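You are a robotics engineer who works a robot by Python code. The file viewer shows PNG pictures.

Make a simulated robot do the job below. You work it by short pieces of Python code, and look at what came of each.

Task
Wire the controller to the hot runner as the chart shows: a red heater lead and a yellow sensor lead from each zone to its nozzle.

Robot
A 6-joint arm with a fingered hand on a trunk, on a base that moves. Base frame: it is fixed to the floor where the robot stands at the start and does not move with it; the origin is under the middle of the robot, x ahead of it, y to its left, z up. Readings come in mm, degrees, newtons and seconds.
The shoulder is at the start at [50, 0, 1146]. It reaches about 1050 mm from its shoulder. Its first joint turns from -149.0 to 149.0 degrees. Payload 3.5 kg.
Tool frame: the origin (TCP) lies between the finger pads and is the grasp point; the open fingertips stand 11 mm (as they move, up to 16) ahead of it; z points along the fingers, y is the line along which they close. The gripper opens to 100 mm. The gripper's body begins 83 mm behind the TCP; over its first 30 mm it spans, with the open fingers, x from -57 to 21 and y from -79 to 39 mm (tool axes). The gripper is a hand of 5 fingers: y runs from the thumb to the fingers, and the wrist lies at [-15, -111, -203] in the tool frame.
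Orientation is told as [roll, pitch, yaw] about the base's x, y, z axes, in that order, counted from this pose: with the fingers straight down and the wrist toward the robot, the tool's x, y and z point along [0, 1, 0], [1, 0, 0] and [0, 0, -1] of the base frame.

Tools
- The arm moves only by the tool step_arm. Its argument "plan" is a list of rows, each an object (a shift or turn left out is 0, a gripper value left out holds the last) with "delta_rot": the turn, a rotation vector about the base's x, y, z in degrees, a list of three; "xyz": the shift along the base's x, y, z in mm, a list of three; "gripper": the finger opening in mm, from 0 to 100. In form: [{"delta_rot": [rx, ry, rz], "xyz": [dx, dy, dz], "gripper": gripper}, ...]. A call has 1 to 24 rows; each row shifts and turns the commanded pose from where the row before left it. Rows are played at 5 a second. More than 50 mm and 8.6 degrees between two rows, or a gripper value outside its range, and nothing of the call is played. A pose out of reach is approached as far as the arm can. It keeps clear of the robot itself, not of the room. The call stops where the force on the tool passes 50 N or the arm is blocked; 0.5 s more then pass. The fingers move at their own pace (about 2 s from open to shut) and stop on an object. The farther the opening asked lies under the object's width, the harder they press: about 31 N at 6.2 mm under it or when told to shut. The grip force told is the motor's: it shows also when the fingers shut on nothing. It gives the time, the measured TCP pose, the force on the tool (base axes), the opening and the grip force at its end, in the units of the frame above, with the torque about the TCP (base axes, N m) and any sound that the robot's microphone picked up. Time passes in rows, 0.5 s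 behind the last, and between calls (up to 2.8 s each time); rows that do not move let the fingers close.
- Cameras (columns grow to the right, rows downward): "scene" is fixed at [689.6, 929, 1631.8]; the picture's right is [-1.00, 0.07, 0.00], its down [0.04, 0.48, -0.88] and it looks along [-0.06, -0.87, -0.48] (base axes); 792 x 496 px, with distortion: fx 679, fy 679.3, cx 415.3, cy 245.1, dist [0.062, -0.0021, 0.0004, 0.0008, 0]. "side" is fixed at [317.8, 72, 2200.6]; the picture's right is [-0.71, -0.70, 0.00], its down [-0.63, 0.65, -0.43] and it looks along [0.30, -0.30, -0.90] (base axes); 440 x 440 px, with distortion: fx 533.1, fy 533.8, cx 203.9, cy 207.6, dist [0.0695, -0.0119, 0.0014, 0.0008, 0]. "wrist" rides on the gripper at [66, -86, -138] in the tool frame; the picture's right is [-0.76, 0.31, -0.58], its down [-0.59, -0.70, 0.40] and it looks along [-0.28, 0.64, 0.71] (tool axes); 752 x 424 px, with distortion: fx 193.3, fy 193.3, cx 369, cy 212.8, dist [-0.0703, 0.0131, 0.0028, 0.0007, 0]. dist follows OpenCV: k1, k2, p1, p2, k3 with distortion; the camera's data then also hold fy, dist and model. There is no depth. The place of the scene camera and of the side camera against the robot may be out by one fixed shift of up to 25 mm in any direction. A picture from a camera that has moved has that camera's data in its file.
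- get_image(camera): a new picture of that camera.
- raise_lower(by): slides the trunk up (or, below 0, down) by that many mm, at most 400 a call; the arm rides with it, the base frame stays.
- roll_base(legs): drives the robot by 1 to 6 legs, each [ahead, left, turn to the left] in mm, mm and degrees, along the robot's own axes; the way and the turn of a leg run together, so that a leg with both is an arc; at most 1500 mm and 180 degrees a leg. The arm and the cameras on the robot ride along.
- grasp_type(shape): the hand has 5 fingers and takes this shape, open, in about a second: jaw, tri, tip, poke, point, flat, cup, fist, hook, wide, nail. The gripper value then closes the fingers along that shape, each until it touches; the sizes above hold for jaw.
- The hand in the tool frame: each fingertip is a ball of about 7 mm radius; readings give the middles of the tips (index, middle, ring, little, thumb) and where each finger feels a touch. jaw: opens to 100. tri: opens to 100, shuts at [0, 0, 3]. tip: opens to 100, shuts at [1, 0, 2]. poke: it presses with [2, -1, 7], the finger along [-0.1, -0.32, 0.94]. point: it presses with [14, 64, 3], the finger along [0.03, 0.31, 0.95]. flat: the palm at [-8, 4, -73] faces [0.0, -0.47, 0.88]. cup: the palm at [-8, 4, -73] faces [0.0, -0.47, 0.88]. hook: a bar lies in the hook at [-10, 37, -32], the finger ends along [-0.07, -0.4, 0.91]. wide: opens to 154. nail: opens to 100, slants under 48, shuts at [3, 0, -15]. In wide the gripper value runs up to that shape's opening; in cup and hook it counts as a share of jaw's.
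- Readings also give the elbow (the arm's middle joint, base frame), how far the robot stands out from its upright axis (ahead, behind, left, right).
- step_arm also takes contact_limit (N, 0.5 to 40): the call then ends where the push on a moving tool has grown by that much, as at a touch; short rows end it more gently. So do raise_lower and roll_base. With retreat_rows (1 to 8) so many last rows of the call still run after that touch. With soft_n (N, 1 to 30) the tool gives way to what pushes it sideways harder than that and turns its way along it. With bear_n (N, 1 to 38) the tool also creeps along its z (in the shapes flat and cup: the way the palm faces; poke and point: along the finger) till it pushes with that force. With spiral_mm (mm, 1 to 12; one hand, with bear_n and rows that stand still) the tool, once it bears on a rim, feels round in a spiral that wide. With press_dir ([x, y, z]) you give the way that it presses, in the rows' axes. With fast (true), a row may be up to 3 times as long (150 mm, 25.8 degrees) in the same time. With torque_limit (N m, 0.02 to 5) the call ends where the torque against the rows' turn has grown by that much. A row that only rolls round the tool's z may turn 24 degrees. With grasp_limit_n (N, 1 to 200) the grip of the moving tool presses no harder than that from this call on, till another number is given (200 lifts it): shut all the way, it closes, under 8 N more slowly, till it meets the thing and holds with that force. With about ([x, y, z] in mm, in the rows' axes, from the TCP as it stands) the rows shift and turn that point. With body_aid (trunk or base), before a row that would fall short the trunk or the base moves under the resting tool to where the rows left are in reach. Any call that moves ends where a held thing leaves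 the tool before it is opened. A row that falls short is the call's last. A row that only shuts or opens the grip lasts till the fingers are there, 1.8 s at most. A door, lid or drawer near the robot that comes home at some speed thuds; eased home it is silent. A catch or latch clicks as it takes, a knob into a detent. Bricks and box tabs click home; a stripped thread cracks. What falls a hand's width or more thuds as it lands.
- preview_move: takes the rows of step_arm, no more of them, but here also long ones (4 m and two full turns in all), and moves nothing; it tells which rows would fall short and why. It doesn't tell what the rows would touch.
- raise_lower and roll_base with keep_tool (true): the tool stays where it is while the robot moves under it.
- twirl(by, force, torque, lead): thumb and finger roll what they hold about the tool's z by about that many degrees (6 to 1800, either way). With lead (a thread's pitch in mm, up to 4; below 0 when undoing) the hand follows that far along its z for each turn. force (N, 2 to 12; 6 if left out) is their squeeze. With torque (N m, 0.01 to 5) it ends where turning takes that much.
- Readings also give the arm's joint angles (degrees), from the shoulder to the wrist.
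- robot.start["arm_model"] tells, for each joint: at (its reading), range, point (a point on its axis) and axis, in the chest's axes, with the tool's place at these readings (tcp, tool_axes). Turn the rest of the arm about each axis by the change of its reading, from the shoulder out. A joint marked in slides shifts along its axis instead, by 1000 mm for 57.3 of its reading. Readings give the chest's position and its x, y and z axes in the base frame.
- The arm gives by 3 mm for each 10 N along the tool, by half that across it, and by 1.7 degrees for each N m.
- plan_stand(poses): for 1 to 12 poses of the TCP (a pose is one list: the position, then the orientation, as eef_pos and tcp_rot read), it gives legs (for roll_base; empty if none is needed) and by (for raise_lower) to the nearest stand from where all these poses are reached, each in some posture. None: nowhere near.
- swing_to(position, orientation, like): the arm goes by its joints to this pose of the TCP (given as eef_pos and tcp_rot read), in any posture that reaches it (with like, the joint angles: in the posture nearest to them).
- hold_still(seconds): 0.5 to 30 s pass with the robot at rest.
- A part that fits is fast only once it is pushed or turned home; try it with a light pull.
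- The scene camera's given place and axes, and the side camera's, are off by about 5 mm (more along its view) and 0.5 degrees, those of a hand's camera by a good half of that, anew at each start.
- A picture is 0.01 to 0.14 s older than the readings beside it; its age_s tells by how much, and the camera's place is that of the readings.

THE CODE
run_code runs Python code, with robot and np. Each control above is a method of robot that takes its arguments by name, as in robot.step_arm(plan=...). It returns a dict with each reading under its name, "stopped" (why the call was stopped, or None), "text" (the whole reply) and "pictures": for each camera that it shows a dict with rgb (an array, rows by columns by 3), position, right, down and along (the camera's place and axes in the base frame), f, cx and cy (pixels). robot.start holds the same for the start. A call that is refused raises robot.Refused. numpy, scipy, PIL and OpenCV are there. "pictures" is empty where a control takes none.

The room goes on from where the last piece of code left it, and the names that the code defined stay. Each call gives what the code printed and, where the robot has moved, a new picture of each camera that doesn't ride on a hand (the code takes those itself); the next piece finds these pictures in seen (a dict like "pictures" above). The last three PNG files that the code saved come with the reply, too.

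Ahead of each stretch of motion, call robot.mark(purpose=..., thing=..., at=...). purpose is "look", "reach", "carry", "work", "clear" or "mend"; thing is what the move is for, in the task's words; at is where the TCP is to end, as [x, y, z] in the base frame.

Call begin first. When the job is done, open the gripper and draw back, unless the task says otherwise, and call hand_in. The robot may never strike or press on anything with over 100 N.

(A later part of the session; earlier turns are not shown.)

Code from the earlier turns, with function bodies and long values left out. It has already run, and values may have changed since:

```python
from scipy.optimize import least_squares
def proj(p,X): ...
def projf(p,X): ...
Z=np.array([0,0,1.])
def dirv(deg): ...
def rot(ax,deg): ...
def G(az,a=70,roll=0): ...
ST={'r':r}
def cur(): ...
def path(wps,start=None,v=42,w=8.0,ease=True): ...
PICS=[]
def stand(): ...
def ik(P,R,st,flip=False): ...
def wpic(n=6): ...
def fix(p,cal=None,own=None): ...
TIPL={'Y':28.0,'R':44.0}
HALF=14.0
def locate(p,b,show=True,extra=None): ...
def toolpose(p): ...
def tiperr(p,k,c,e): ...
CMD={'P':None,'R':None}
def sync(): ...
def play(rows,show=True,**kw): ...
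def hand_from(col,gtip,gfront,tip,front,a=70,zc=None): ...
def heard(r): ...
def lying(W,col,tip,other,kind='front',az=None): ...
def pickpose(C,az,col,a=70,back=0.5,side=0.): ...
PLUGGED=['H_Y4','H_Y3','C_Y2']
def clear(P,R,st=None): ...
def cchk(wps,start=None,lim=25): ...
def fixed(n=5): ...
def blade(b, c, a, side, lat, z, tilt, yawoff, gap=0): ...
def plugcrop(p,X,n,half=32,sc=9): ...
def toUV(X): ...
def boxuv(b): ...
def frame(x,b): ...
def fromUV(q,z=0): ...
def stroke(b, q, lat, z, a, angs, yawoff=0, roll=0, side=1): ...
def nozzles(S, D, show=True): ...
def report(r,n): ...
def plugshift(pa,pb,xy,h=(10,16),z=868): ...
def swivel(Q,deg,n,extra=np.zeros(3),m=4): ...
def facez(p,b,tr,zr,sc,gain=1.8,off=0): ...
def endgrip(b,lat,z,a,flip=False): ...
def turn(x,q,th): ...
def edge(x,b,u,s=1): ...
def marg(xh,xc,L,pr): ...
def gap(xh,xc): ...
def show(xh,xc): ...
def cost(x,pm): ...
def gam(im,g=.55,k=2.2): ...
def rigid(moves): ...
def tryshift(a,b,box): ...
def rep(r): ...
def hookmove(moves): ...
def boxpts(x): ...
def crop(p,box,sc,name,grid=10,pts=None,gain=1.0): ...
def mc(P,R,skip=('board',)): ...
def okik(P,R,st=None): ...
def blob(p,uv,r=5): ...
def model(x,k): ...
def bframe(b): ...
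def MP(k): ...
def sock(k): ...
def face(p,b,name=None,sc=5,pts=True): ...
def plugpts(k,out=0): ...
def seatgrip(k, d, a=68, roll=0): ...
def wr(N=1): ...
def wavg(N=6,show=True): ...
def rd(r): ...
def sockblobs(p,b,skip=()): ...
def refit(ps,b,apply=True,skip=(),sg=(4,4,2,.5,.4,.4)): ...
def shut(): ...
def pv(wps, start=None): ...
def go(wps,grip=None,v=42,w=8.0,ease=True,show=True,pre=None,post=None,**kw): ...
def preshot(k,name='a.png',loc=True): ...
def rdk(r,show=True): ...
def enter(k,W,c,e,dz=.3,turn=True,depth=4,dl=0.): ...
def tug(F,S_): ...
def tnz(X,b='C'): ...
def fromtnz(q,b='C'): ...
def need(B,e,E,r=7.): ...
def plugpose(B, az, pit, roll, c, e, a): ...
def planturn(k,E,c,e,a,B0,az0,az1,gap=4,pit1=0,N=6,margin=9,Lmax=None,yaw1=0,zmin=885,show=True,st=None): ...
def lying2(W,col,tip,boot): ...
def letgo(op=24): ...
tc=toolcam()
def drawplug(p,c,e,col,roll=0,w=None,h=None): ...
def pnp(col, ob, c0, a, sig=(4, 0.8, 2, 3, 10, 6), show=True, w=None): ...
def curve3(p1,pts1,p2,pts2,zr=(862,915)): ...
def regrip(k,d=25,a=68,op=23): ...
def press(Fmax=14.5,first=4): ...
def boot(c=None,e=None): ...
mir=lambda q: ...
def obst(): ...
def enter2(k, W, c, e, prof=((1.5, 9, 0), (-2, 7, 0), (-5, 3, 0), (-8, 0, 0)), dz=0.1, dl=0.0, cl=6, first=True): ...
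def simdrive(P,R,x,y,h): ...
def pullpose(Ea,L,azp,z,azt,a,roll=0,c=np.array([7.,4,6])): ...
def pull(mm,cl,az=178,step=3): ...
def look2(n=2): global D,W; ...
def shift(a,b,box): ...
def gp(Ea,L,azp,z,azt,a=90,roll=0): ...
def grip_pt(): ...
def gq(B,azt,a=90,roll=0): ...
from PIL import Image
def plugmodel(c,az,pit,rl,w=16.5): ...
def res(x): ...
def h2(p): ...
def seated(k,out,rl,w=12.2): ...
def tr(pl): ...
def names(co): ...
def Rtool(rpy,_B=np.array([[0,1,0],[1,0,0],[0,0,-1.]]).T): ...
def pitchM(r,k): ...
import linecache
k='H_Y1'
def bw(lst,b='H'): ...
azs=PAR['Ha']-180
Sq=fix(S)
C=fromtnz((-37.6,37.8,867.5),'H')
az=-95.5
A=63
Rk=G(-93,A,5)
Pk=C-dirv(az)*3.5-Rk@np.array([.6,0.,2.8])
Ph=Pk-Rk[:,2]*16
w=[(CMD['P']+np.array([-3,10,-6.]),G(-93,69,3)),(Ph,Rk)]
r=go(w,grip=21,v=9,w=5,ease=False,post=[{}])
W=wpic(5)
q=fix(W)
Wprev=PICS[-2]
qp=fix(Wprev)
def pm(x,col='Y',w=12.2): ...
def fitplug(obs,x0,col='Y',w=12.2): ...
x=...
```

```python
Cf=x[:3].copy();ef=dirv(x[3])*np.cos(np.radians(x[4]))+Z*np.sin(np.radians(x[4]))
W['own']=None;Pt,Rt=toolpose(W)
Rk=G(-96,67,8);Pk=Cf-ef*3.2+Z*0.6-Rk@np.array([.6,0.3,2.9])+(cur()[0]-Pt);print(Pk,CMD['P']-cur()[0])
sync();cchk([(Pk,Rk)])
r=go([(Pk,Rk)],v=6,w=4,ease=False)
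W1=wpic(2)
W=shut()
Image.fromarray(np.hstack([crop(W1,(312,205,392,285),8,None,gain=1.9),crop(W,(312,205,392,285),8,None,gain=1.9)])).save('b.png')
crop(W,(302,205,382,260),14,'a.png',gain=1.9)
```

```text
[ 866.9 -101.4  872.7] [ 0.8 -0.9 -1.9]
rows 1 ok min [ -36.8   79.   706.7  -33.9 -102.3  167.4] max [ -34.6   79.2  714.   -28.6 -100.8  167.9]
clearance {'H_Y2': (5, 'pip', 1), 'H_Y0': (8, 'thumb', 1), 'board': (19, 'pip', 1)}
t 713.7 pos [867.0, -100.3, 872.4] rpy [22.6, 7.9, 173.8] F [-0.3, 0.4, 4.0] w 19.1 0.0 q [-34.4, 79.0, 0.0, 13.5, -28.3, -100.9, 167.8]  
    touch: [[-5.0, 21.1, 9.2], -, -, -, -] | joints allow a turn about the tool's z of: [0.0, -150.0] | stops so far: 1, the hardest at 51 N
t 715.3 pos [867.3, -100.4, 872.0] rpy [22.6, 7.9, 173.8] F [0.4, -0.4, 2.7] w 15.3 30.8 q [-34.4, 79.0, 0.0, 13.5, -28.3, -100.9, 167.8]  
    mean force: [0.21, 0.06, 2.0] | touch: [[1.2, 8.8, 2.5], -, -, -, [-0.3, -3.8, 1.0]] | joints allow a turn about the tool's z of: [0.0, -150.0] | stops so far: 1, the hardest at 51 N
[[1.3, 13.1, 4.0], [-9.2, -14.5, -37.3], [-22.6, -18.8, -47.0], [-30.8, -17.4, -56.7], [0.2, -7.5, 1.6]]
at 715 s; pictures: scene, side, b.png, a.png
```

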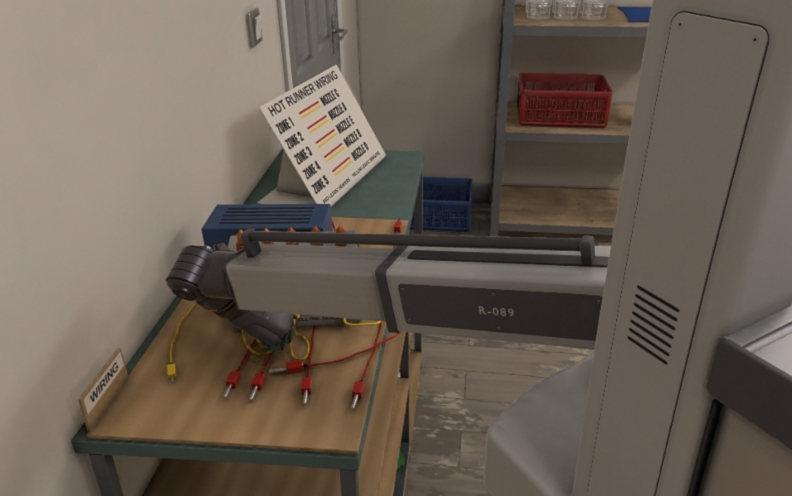

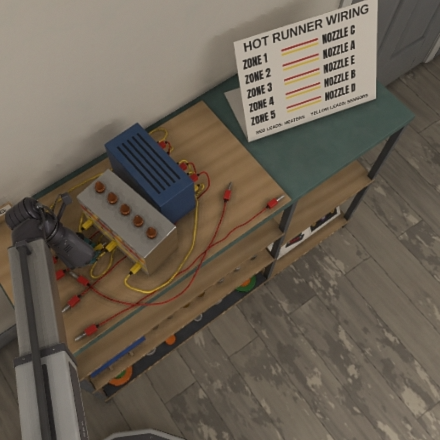

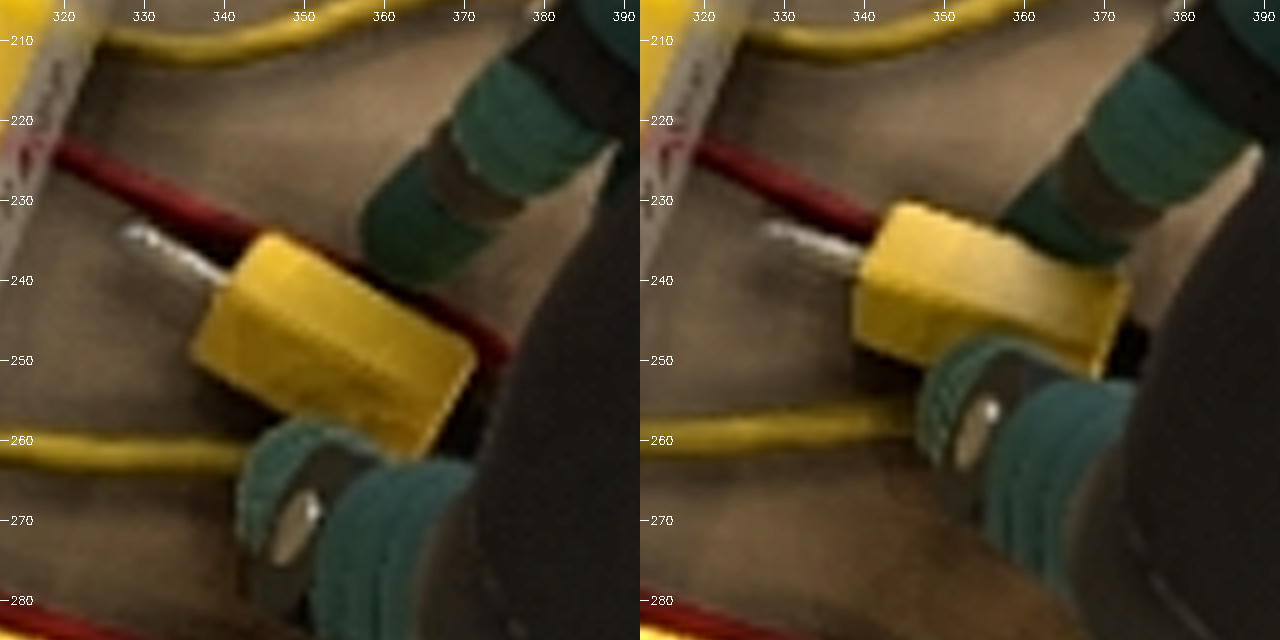

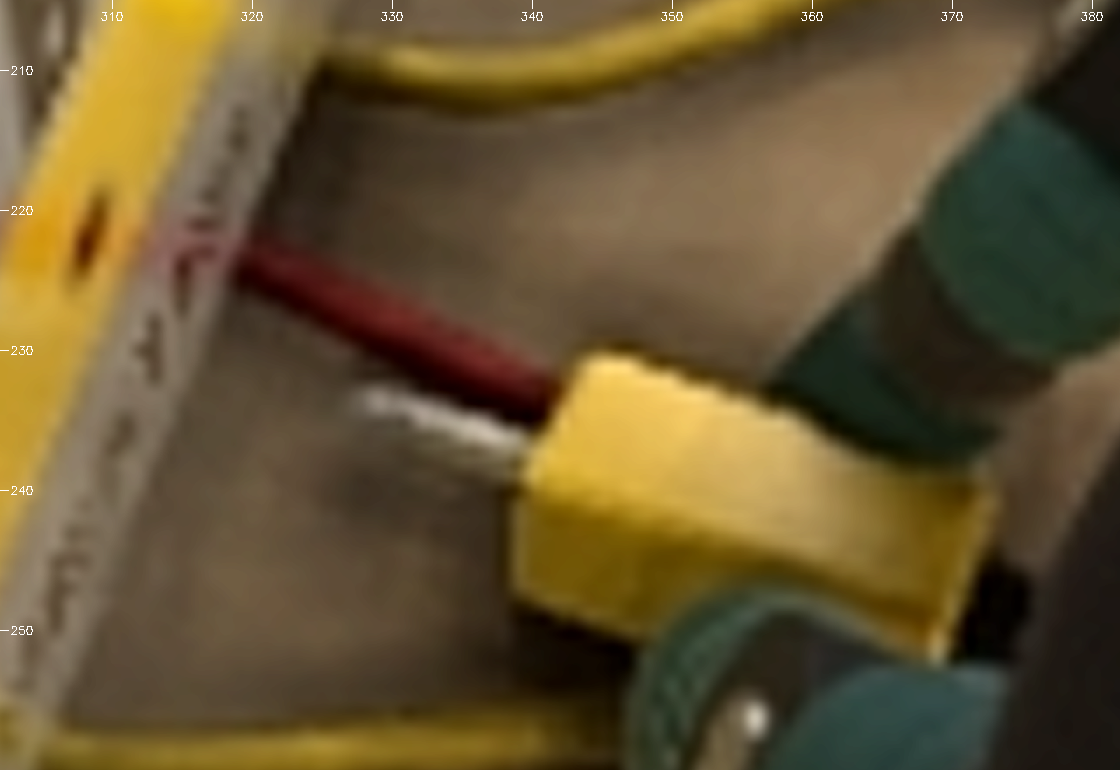

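```python
ft=np.array(ST['r']['fingertips']);c0=np.array([3.2,(ft[0,1]+ft[4,1])/2,3.8])
HC,HE,rl=pnp('Y',{0:(344.3,230.2),2:(339.2,239),3:(338.6,247.2),4:(373.3,239.7),6:(369,249),8:(327.2,233.2)},c0,62,sig=(4,.6,2,6,8,12),w=12.4)
A=float(np.degrees(np.arctan2(HE[0],HE[2])));print('A',A,'yaw',np.degrees(np.arcsin(HE[1])))
X,n=sock(k);Pf,Rf=plugpose(X+n*(5.5+50.5)+Z*.5,azs,0,0,HC,HE,A)[:2]
P0_=CMD['P'].copy()
w=[(P0_+np.array([1,2,14.]),CMD['R']),(Pf+n*5-Z*8,Rf),(Pf,Rf)]
cchk(w);print(pv(w))
```

```text
fwd,lat,up,yaw,pitch,roll [ 0.5  0.3  0.4  0.7 -2.7  9.1] sd [0.3 0.5 1.  1.2 1.8 3.1] res [ 0.2 -1.3 -0.5 -0.5 -0.8  0.6  0.1 -0.3  0.4  0.9  0.2  0.5] c [3.8 3.1 3.7] tip [27.9  3.4 18. ]
A 59.33065332208038 yaw 0.6512322864940223
rows 4 ok min [ -38.    79.   711.6  -40.7 -103.2  162.4] max [ -34.6   80.1  718.   -28.6 -100.8  167.9]
clearance {'H_Y2': (5, 'pip', 0), 'H_Y0': (1, 'thumb', 4), 'board': (19, 'pip', 0)}
(True, 'every row is in reach')
at 715 s; pictures: scene, side
```

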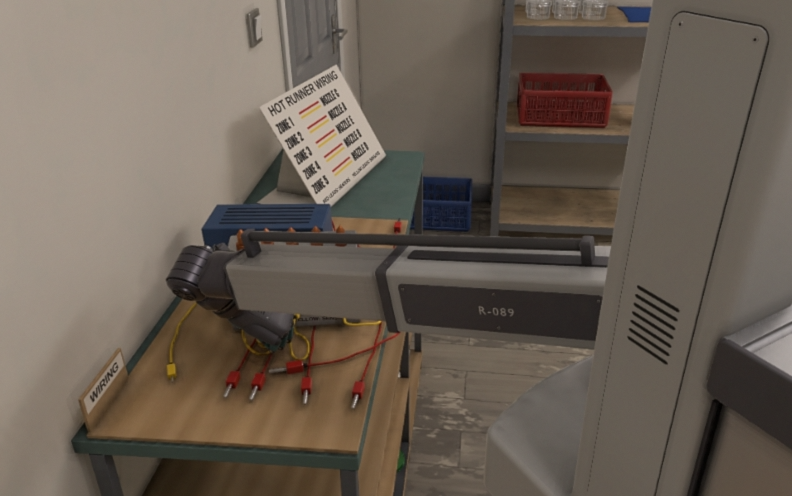

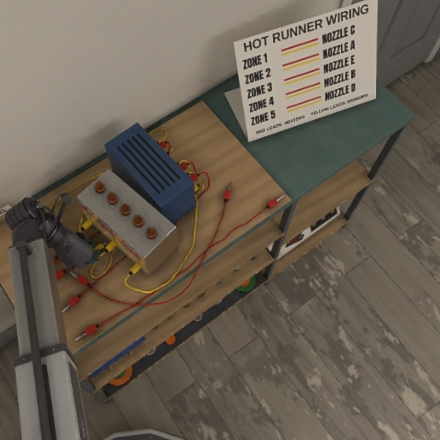

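```python
Pf,Rf=plugpose(X+n*(6+50.5)+Z*.5,azs,0,5,HC,HE,A)[:2]
w=[(P0_+np.array([1,2,14.]),CMD['R']),(Pf+n*4-Z*8,Rf),(Pf,Rf)]
cchk(w)
robot.mark(purpose='carry',thing='yellow sensor plug of zone 4 to nozzle B',at=Pf.tolist())
r=go(w,v=12,w=5,ease=False)
W=preshot(k)
crop(W,(302,205,382,260),14,'b.png',gain=1.9,pts=np.vstack([projf(tc,drawplug(None,HC,HE,'Y'))[8:10],proj(fix(W),sock(k)[0])]))
tiperr(W,k,HC,HE)
```

```text
rows 2 ok min [ -37.4   79.   702.9  -38.2 -100.8  164.3] max [-34.6  80.4 714.  -28.6 -99.6 167.9]
clearance {'H_Y2': (5, 'pip', 0), 'H_Y0': (3, 'thumb', 2), 'board': (19, 'pip', 0)}
t 717.0 pos [877.5, -105.3, 908.6] rpy [30.5, 4.8, -177.3] F [0.3, -0.3, 0.5] w 13.6 30.6 q [-37.1, 80.3, 0.0, 12.9, -38.0, -99.6, 164.2]  
    touch: [[1.6, 12.2, 2.2], -, -, -, [0.2, -0.6, 1.1]] | joints allow a turn about the tool's z of: [10.0, -140.0] | stops so far: 1, the hardest at 51 N
own [1.98, -0.2, 0.23, 0.18, -0.15, 0.03] corr 0.90
[[1.2, 14.4, 3.4], [-7.6, -15.4, -47.9], [-23.0, -19.0, -55.2], [-31.4, -16.4, -63.1], [1.0, -4.7, -0.3]]
H_Y1 tip: right -1.67 up -1.16 gap 4.60 | axis right 0.1 up -0.4 deg
at 717 s; pictures: scene, side, a.png, b.png
```

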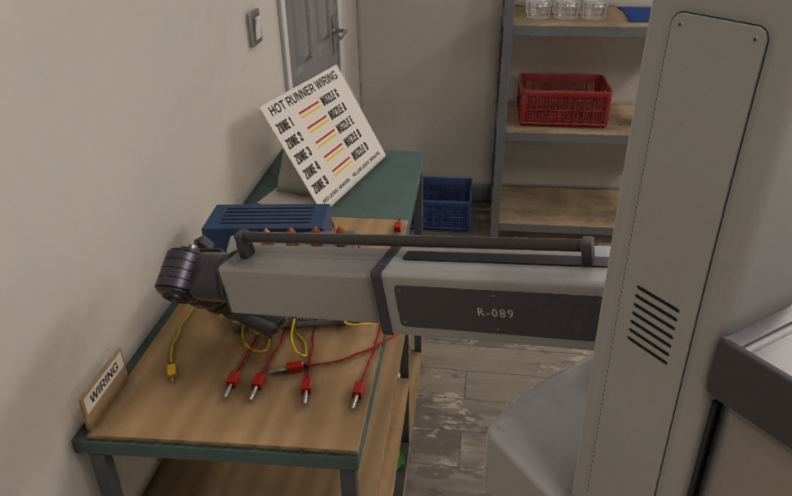

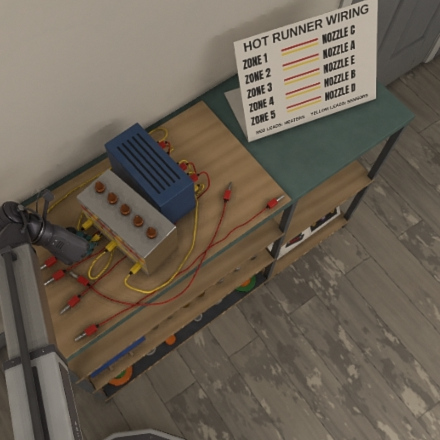

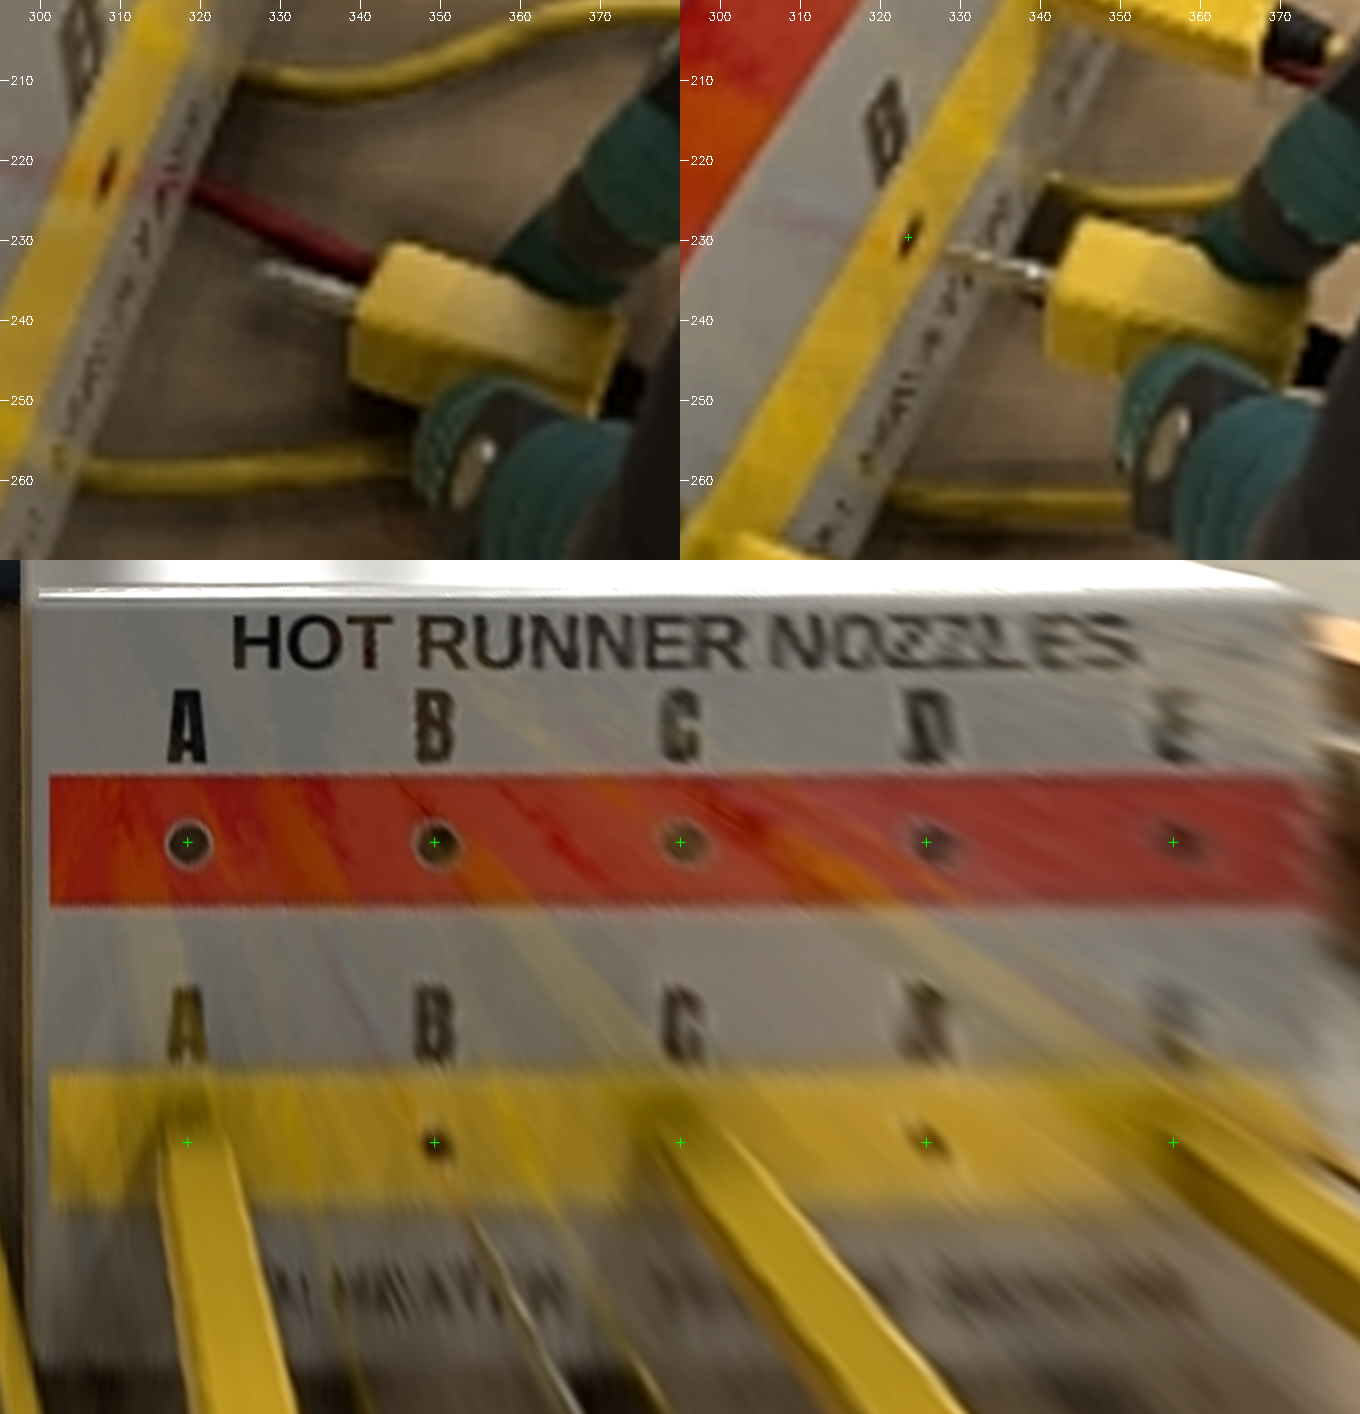

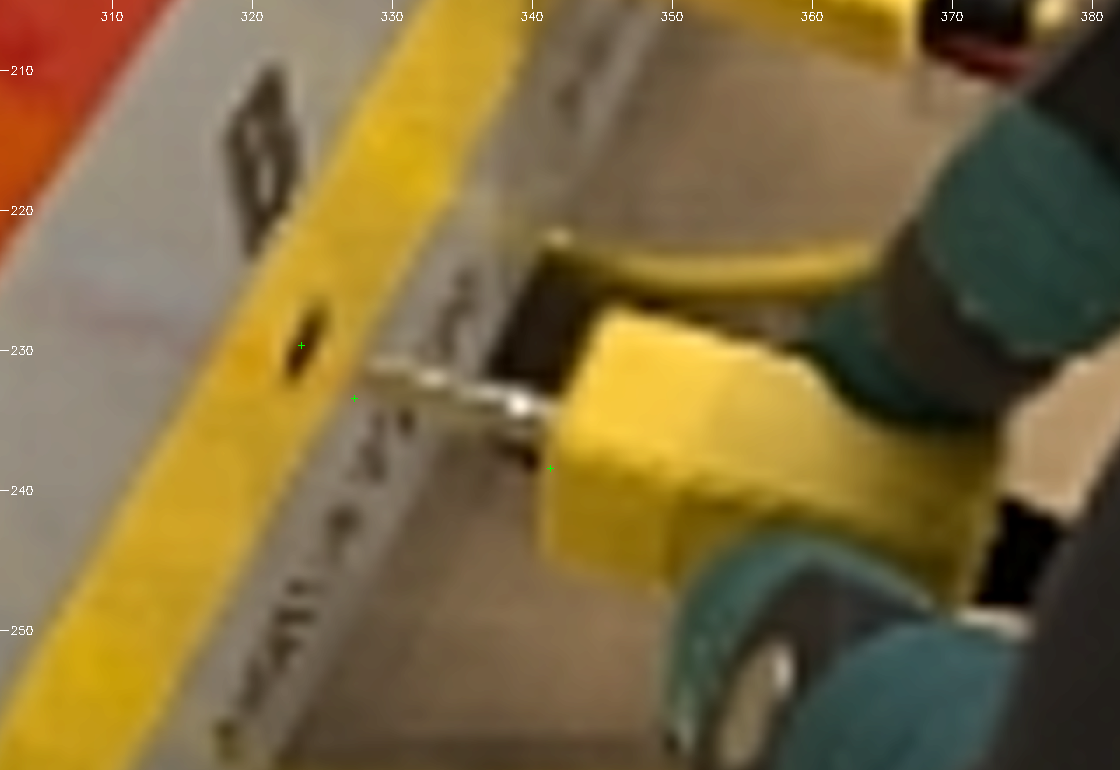

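```python
c0=np.array([3.2,5.0,3.6])
HC,HE,rl=pnp('Y',{0:(345,227),2:(340.8,236.7),3:(340.7,244.3),4:(373.8,235),6:(370.5,246),8:(327.8,230.9)},c0,60,sig=(4,.6,1.5,5,3,12),w=12.4)
def press(Fmax=14.5,first=4,dn=0.):
    I=ST['ins'];n,y=I['n'],I['y'];rem=I['PL']-5.5+I['gap']-(I['P0']-CMD['P'])@n+1.5;rows=[]
    if rem>0: m=int(np.ceil(rem/4));rows+=[{'xyz':(-n*rem/m).tolist()}]*m
    rows+=[{'xyz':(-n*2.5-y*1.4-Z*dn).tolist()}]*first;I['side']+=1.4*first
    r=play(rows,show=False,contact_limit=14);F,S_,My,dep=rdk(r);Fp=F
    for i in range(5):
        if heard(r) or F>Fmax: break
        Mp=pitchM(r,I['k'])[0];dz=-float(np.clip(Mp*22,-1.5,1.5)) if abs(Mp)>.025 and I['k'][2]=='Y' else 0.
        lat=1.4 if S_<7 else 0.;I['side']+=lat;m=2 if F<5 else 1
        r=play([{'xyz':(-n*2.4-y*lat+Z*dz/m).tolist()}]*m,show=False);F,S_,My,dep=rdk(r);print('  M',pitchM(r,I['k']))
        if F<Fp+.3 and F>12 and not heard(r): break
        Fp=F
    return bool(heard(r)),F,S_
ok=enter(k,W,HC,HE,dz=0.5,dl=0.3,turn=True)
print(ok)
if ok:
    ok,F,S_=press(dn=.2);print(ok,F,S_)
    if ok: print('holds',tug(F,S_))
W=wpic(4);crop(W,(302,195,392,275),10,'a.png',gain=1.9)
```

```text
fwd,lat,up,yaw,pitch,roll [ 0.5  0.9  2.  -2.1 -0.6  3.7] sd [0.3 0.5 0.9 1.2 1.6 3.2] res [-0.1 -0.9 -1.2 -0.1 -1.5  0.7  0.9  0.5  0.5  0.5  0.5  0.5] c [4.6 5.9 2.1] tip [28.7  4.9 16.3]
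H_Y1 tip: right -0.06 up 0.56 gap 4.68 | axis right -2.6 up -0.0 deg
depth 5.6 axial 1.5 side 1.2 up -0.4 yaw@pin -0.016 tips [0.2, 14.5, 2.4] [0.5, -4.2, 0.1] [] 
True
depth 17.5 axial 9.6 side 3.9 up 0.5 yaw@pin -0.054 tips [-0.3, 16.0, 2.3] [-0.4, -1.8, -0.9] ['heard: snap'] 
True 9.55509503304292 3.9439555449732846
depth 15.2 axial -5.9 side 0.3 up 0.6 yaw@pin 0.109 tips [1.0, 15.0, 3.4] [1.3, -2.9, -0.6] [] 
holds True
at 721 s; pictures: scene, side, a.png
```

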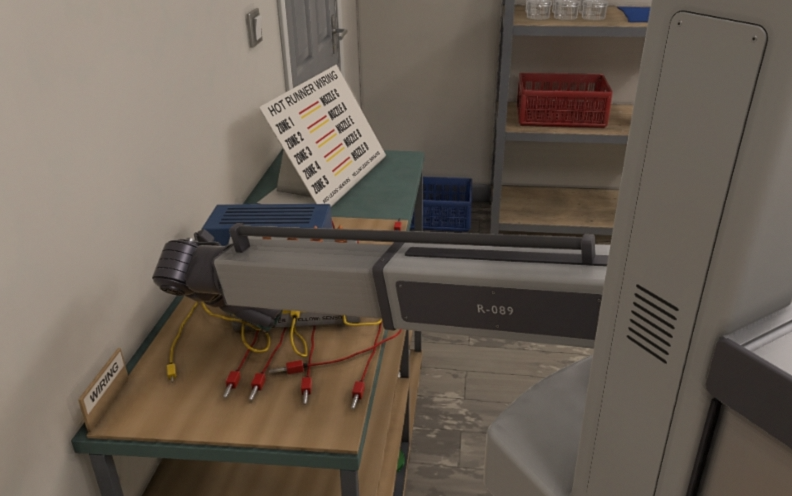

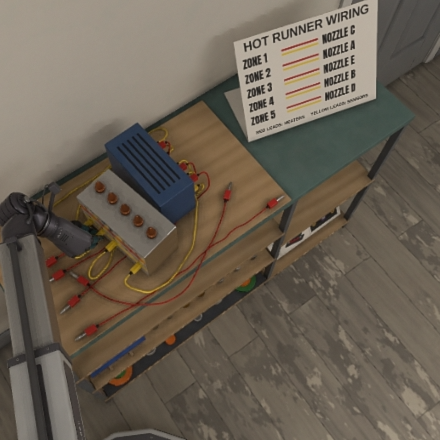

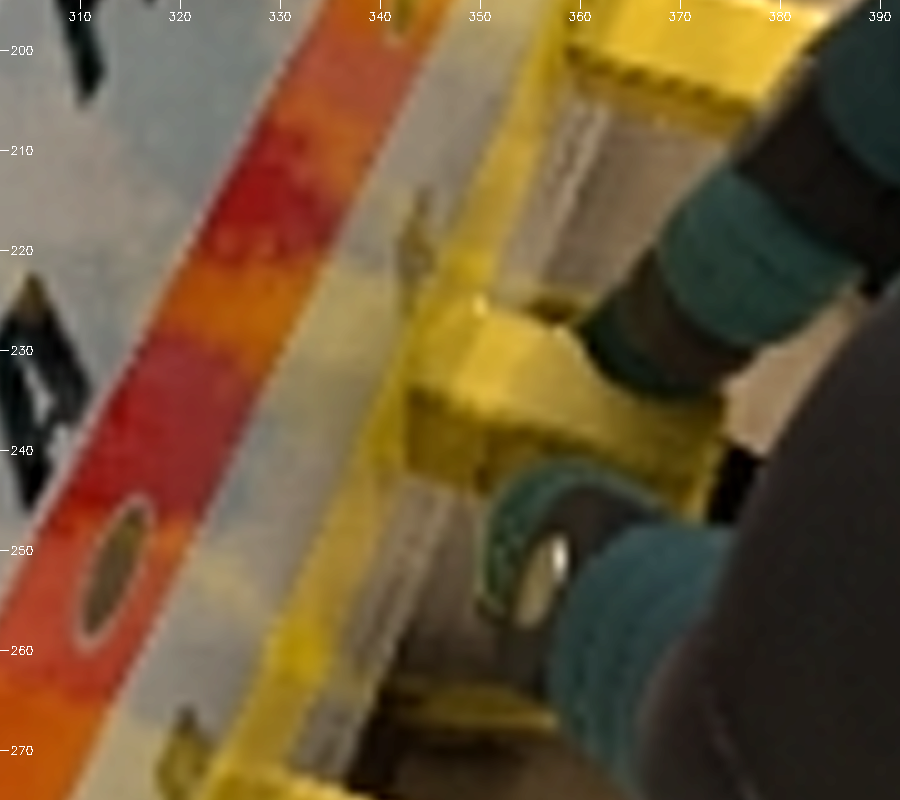

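```python
P,R=cur();n=sock('H_Y1')[1];PLUGGED.append('H_Y1')
C=np.array([924.5,1.0,868]);az=80.;A=72
Pk,Rk=pickpose(C,az,'R',A,back=4);Ph=Pk+Z*24
w=[(P-R[:,2]*25+n*3,R),(np.array([888,-80,962.]),G(-60,66,2)),(np.array([905,-45,960.]),G(-10,70)),(np.array([920,-15,935.]),G(42,72)),(Ph,Rk)]
ok=cchk(w,start=(P,R));print(pv(w))
if ok:
    robot.mark(purpose='clear',thing='yellow sensor plug in B',at=w[0][0].tolist())
    letgo(22)
    robot.mark(purpose='reach',thing='red heater plug of zone 4',at=Pk.tolist())
    rows,_,_=path(w,(CMD['P'],CMD['R']),34,8);rows[5]['gripper']=27
    r=play(rows)
    W=wpic(5);q=fix(W);e_=dirv(az);S,D=fixed(4)
    crop(W,(280,190,410,300),8,'a.png',gain=1.5,pts=proj(q,[C+e_*44,C+e_*14,C-e_*22.5]));print(r['fingertips'])
    Image.fromarray(np.clip(W['rgb']*1.5,0,255).astype('uint8')).resize((1504,848),Image.LANCZOS).save('c.png')
hits=[(k_,''.join(v[2])) for k_,v in linecache.cache.items() if k_.startswith('code') and len(v)>2 and ('pit1=' in ''.join(v[2]) or 'enter2(k' in ''.join(v[2])) and 'def ' not in ''.join(v[2])]
for h in hits[-7:-1]: print('#####',h[0]);print(h[1][:700])
```

```text
rows 24 ok min [ -39.9   78.8  532.3  -42.  -102.   -36.9] max [-23.9  84.8 722.7  37.  -41.  165.5]
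clearance {'H': (15, 'thumb', 0), 'H_Y2': (5, 'pip', 0), 'H_Y0': (-3, 'thumb', 0), 'H_Y1': (8, 'pip', 0)}
(True, 'every row is in reach')
t 727.3 pos [923.6, -6.6, 898.5] rpy [17.7, -0.3, -10.1] F [-0.1, 0.1, -0.1] w 29.3 0.1 q [-23.5, 78.8, 0.0, 6.9, 37.1, -56.2, -37.3]  
    joints allow a turn about the tool's z of: [150.0, -110.0] | stops so far: 1, the hardest at 51 N
[[0.3, 20.0, 4.0], [-8.4, -12.0, -33.1], [-24.0, -17.7, -41.5], [-32.9, -16.1, -48.7], [0.1, -20.8, 3.8]]
##### code196
for uv,x in (((384,271),1),((400,240),3),((358,254),1)):
    d=ray(tc,uv)[0];print(tc['position']+d*(x-tc['position'][0])/d[0])
HP[12]=[1,-26,-15];HRAD[12]=10.5
w=planturn(k,EX['Y3'],HC,HE,A,B-dirv(az0)*11+Z*20,az0,PAR['Ca']+180,gap=8,pit1=0,Lmax=95,zmin=915,margin=7)
cchk(w,lim=20)
robot.mark(purpose='carry',thing='yellow sensor plug to zone 2',at=w[-1][0].tolist())
r=go(w,v=14,w=8.45)
W=preshot(k)
##### code219
k='C_R1';GT,GF=(305.8,224),(336,237.3)
HC,HE=hand_from('R',GT,GF,GT,GF,A)
c1,e1,r1=pnp('R',{0:(341.8,226.5),2:(335.5,239.5),3:(333,248),4:(369,239),6:(365.5,251.5),8:GT},HC,A,sig=(4,.8,1,3,1.5,6))
E=fromtnz([-47,0,862.5]);print(tnz(boot()),np.linalg.norm(boot()-E))
w=planturn(k,E,HC,HE,A,boot(),-115,84.5,gap=6,pit1=12,N=7,Lmax=122,zmin=905)
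print(cchk(w[1:]),pv(w[1:]))
##### code228
k='C_R3';GT,GF=(309.2,221.2),(339,235)
HC,HE=hand_from('R',GT,GF,GT,GF,A)
c1,e1,r1=pnp('R',{0:(344.5,225),2:(338.8,237.5),3:(335,245.5),4:(371.5,237.8),6:(368,250),8:GT},HC,A,sig=(4,.8,1,3,1.5,6))
E=fromtnz([9,0,862.5]);print(tnz(boot()),np.linalg.norm(boot()-E))
B1=fromtnz([6,106,886]);P1,R1_,_=plugpose(B1,-103,0,0,HC,HE,A)
w=planturn(k,E,HC,HE,A,B1,-103,84.5,gap=5,pit1=21,yaw1=-7,N=7,Lmax=109,zmin=903,margin=8)
print(cchk(w),pv(w))
##### code229
B1=fromtnz([-8,108,883])
w=planturn(k,E,HC,HE,A,B1,-96,84.5,gap=5,pit1=21,yaw1=-7,N=7,Lmax=109,zmin=898,margin=13)
print(cchk(w),pv(w))
##### code233
W['own']=(ownL+ownR)/2
ok=enter2(k,W,HC,HE,prof=((2,20,-7),(-3,17,-5.5),(-5.5,11,-3.5)),dz=0,cl=5);print(ok,ST['r']['force'])
W2=wpic(4);Image.fromarray(crop(W2,(298,205,378,260),14,None,grid=5,gain=1.7)).save('a.png')
##### code234
W2['own']=W['own'].copy()
ok=enter2(k,W2,HC,HE,prof=((-9.5,6,-2),(-15,3,-1),(-21,1,0)),dz=0,cl=9);print(ok,ST['r']['force'])
W3=wpic(4);Image.fromarray(crop(W3,(298,205,378,260),14,None,grid=5,gain=1.7)).save('a.png')
at 727 s; pictures: scene, side, a.png, c.png
```

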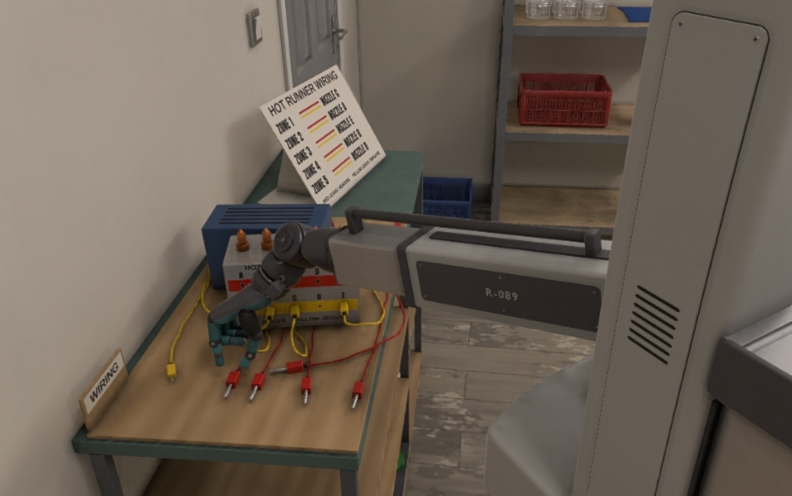

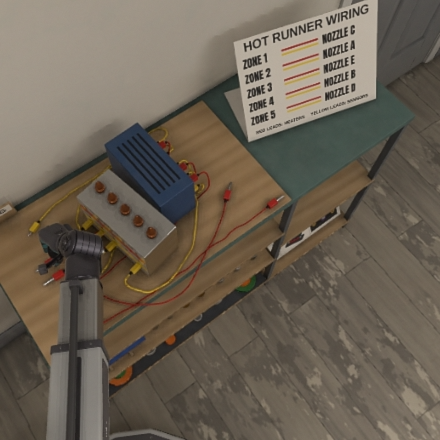

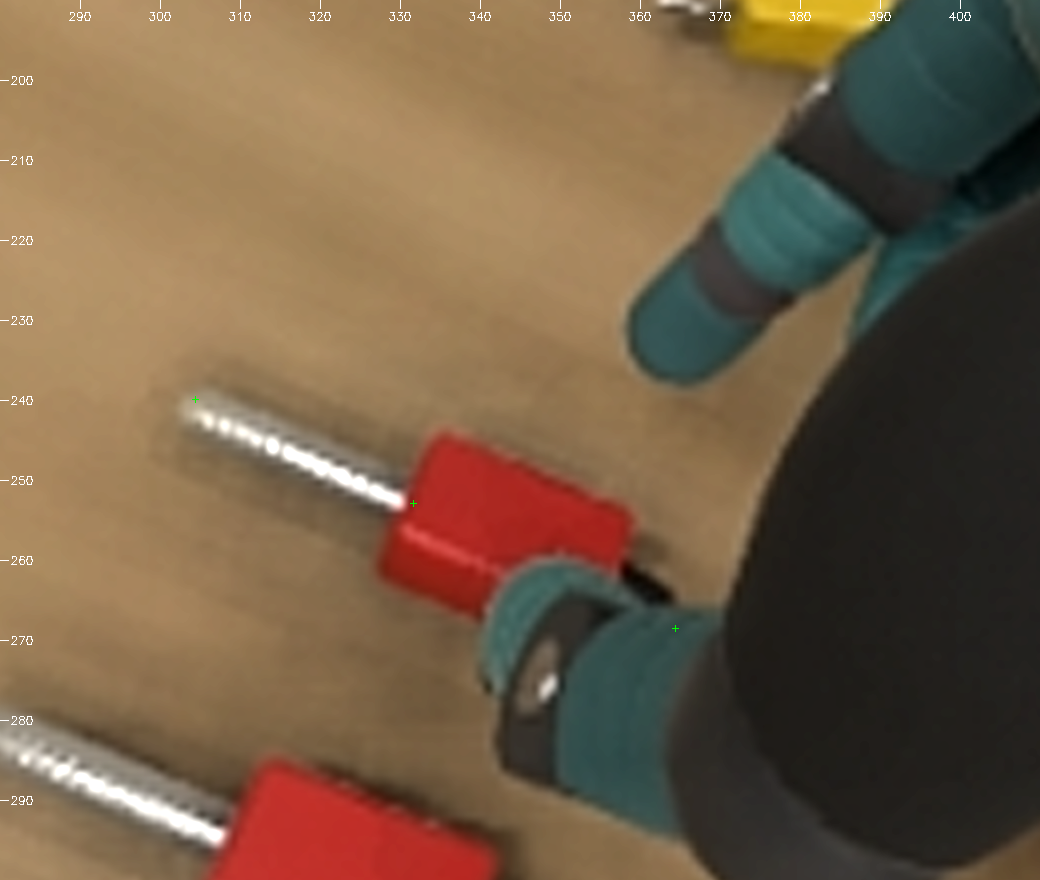

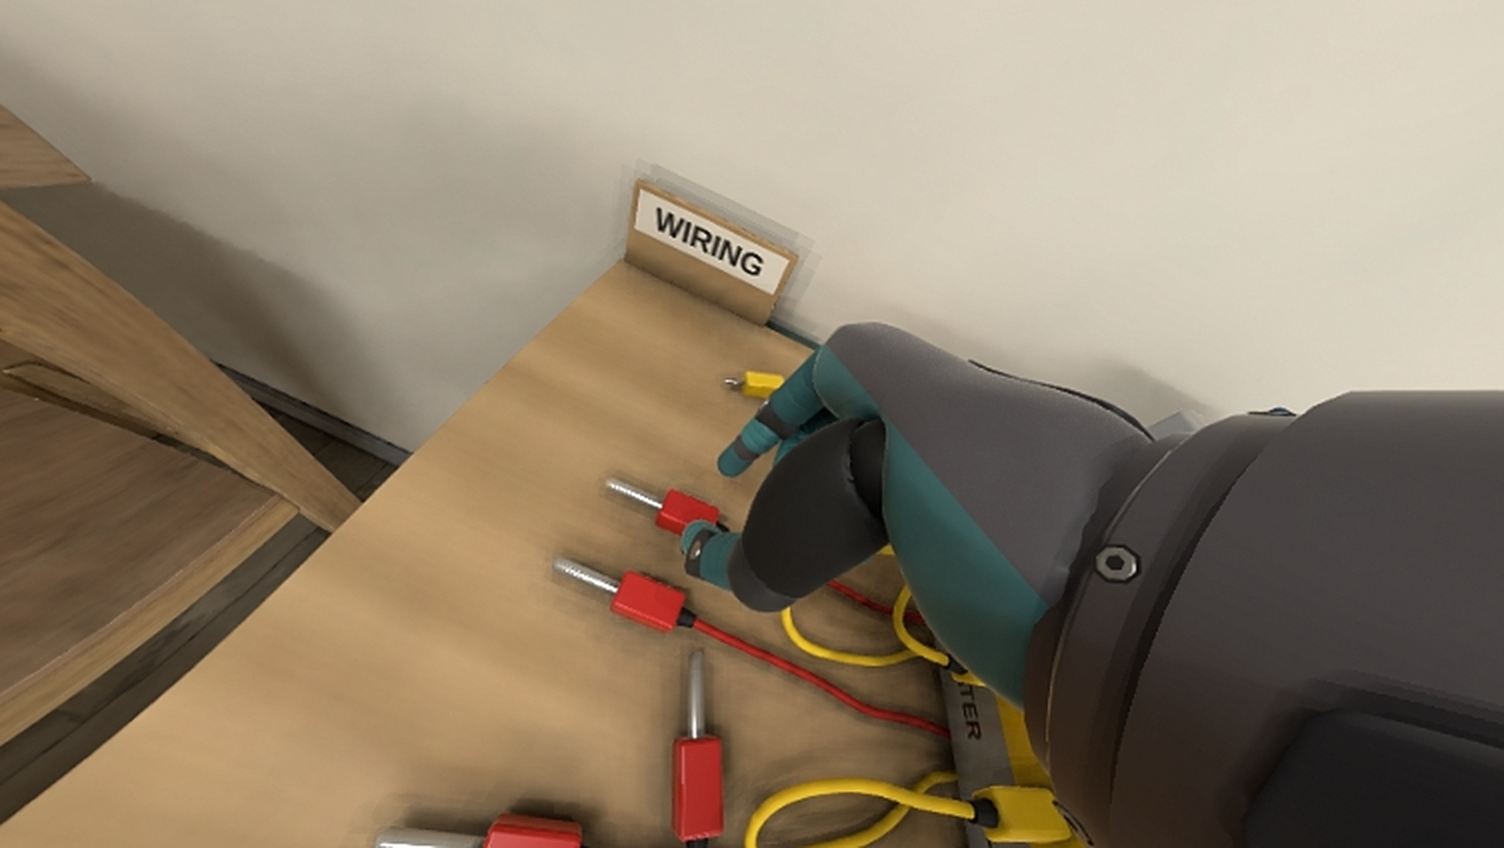

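```python
C,az=lying(W,'R',(302.3,240.2),(331,252.6))
A=80;Pk,Rk=pickpose(C,az,'R',A,back=5.0);Pk[2]=871.6
sync();cchk([(Pk,Rk)])
r=go([(Pk+Z*9,Rk),(Pk,Rk)],v=9,w=5,ease=False)
W=shut();crop(W,(298,205,378,260),14,'a.png',gain=1.5)
```

```text
plug [925.1   2.  868.5] az 82.5 len 30.8
rows 2 ok min [-25.9  77.  597.7  31.8 -55.9 -39.9] max [-23.7  78.8 601.1  37.1 -51.1 -37.3]
clearance {'board': (16, 'thumb', 2)}
t 728.6 pos [924.5, -3.4, 871.5] rpy [10.1, -0.1, -7.4] F [0.7, 0.4, 0.3] w 29.3 0.1 q [-25.6, 77.0, 0.0, 6.7, 32.1, -51.2, -40.0]  
    joints allow a turn about the tool's z of: [160.0, -120.0] | stops so far: 1, the hardest at 51 N
t 730.1 pos [924.7, -3.5, 871.2] rpy [10.1, -0.1, -7.4] F [-0.7, -0.4, -0.7] w 15.9 31.3 q [-25.7, 76.9, 0.0, 6.7, 32.1, -51.2, -40.0]  
    mean force: [-0.3, -0.01, 0.36] | touch: [[0.7, 11.5, 3.4], -, -, -, [-0.6, -5.2, 1.5]] | joints allow a turn about the tool's z of: [160.0, -120.0] | stops so far: 1, the hardest at 51 N
[[0.9, 14.3, 3.1], [-9.0, -13.9, -38.6], [-23.1, -18.1, -45.8], [-30.8, -16.9, -54.6], [0.6, -8.8, 2.4]]
at 731 s; pictures: scene, side, a.png
```

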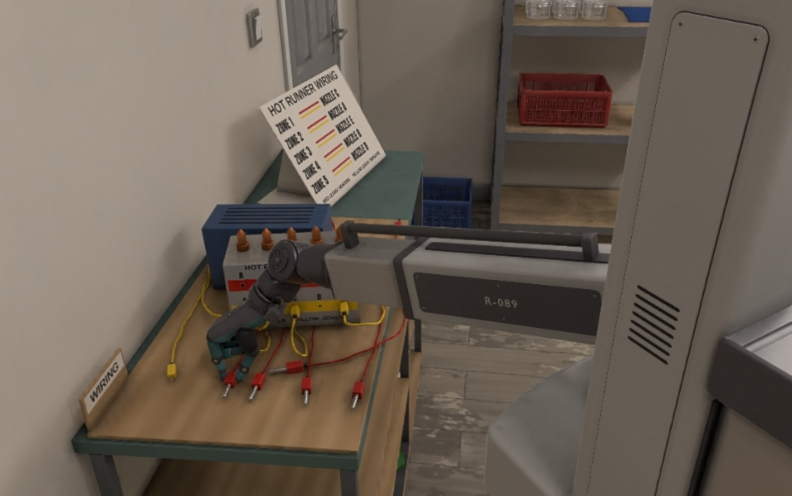

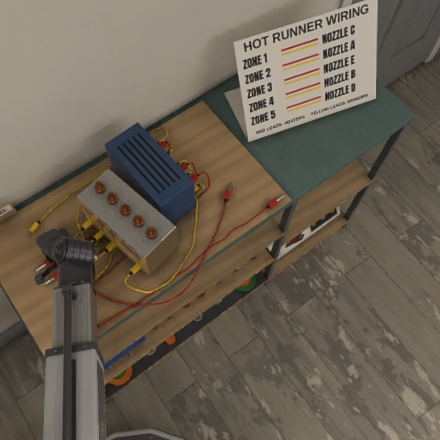

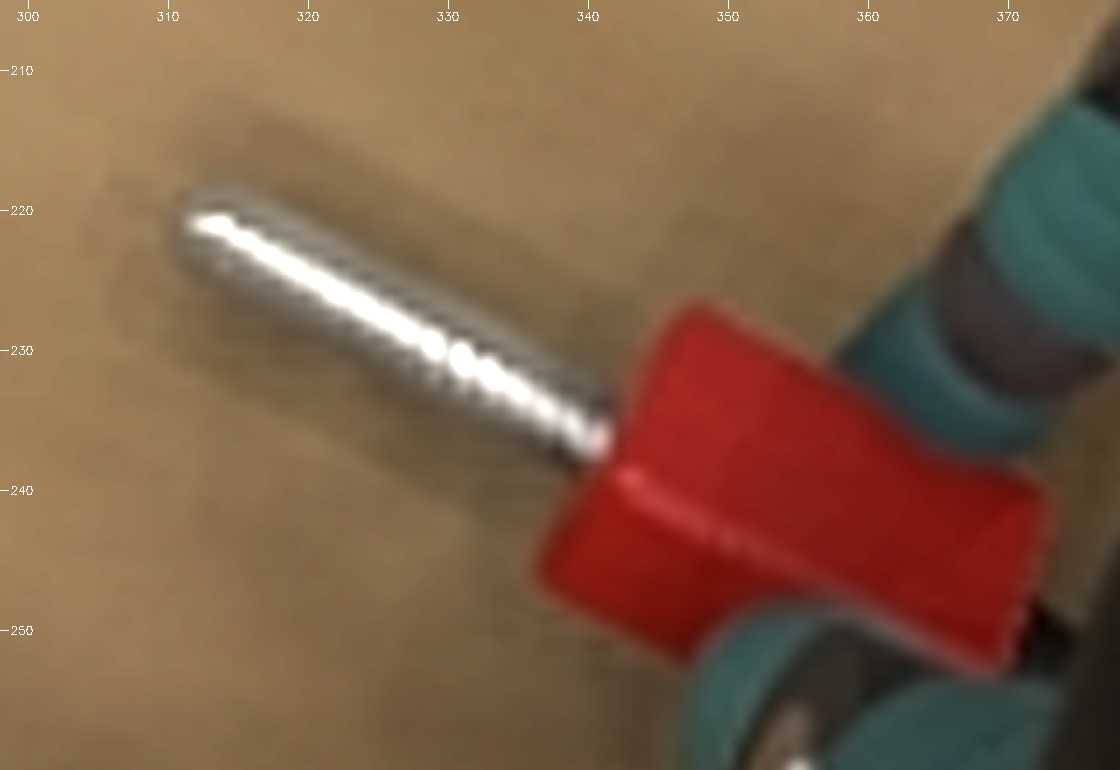

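```python
k='H_R1';GT,GF=(310.5,220.2),(341,236.0)
HC,HE=hand_from('R',GT,GF,GT,GF,A)
c1,e1,r1=pnp('R',{0:(347,226),2:(341.5,238.5),3:(335.8,246.5),4:(373.5,240),6:(369.5,253.2),8:GT},HC,A,sig=(4,.8,1,3,1.5,6))
E=fromtnz([-73,0,862.0],'H');print(tnz(boot(),'H'),np.linalg.norm(boot()-E))
B1=fromtnz([-82,110,884],'H')
w=planturn(k,E,HC,HE,A,B1,76,azs,gap=5,pit1=21,yaw1=-6,N=7,Lmax=112,zmin=900,margin=10)
print(cchk(w),pv(w))
X,n=sock(k)
for g,p,yw in ((5,21,-6),(2,20,-6),(-3,17,-5),(-5.5,11,-3.5),(-9.5,6,-2),(-15,3,-1),(-21,1,0),(-30,0,0)):
    d=dirv(azs+yw)*np.cos(np.radians(p))+Z*np.sin(np.radians(p));B_=X-d*(g+66.5);print(g,p,tnz(B_,'H').round(),round(need(B_,d,E),1))
```

```text
c0 [4.7 2.7 3. ] len 29.7 finger mid y 2.75
fwd,lat,up,yaw,pitch [-0.1 -0.1 -0.1 -2.3 -0.5] res [-0.2 -0.2  0.3  0.3] c [4.7 2.6 3.2] tip [47.9  0.9 11.2]
fwd,lat,up,yaw,pitch,roll [ 0.   0.3 -0.8 -1.9 -0.6  6. ] sd [0.2 0.5 0.7 0.9 1.2 2.4] res [ 0.3 -1.3 -0.5  0.3 -1.4  1.1  0.9 -0.6  0.8  0.9  0.1 -0.3] c [4.6 2.9 4. ] tip [47.8  1.5 12.1]
[-99.4 121.8 869.1] 124.78234448904182
az   76 boot [-82. 110. 884.] pit 0 roll 0 need 113 board 15 [-25.  78. 578.  28. -48. -30.]
az   55 boot [-80. 104. 900.] pit 0 roll -0 need 111 H_Y0 23 [-29.  79. 558.   9. -42.   3.]
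az   34 boot [-77.  99. 911.] pit 1 roll -0 need 111 H_Y1 29 [-32.  80. 556. -13. -43.  40.]
az   12 boot [-74.  93. 918.] pit 2 roll -0 need 111 H_Y0 31 [-36.  81. 569. -29. -52.  70.]
az   -9 boot [-71.  88. 923.] pit 4 roll -0 need 112 H_Y1 33 [-38.  82. 593. -37. -64.  93.]
az  -30 boot [-67.  82. 926.] pit 7 roll -0 need 112 H_Y0 21 [-39.  82. 623. -41. -76. 114.]
az  -51 boot [-63.  77. 929.] pit 11 roll -0 need 112 H_Y0 14 [-40.  83. 656. -42. -88. 132.]
az  -73 boot [-57.  73. 934.] pit 16 roll -0 need 112 H 10 [-40.  83. 692. -41. -99. 151.]
az  -94 boot [-52.  67. 939.] pit 21 roll 0 need 111 H 4 [ -38.   83.  732.  -38. -111.  169.]
rows 24 ok min [ -39.9   76.9  554.4  -41.7 -110.7  -39.9] max [-25.3  83.  732.1  31.9 -41.1 168.5]
clearance {'board': (16, 'thumb', 0), 'H_Y0': (20, 'pip', 3)}
True (True, 'every row is in reach')
5 21 [-52.  66. 938.] 109.4
2 20 [-52.  64. 940.] 109.4
-3 17 [-50.  60. 945.] 111.4
-5.5 11 [-49.  60. 952.] 117.5
-9.5 6 [-47.  57. 957.] 121.3
-15 3 [-46.  51. 961.] 121.9
-21 1 [-45.  45. 962.] 121.1
-30 0 [-45.  36. 963.] 117.9
at 731 s; pictures: scene, side
```

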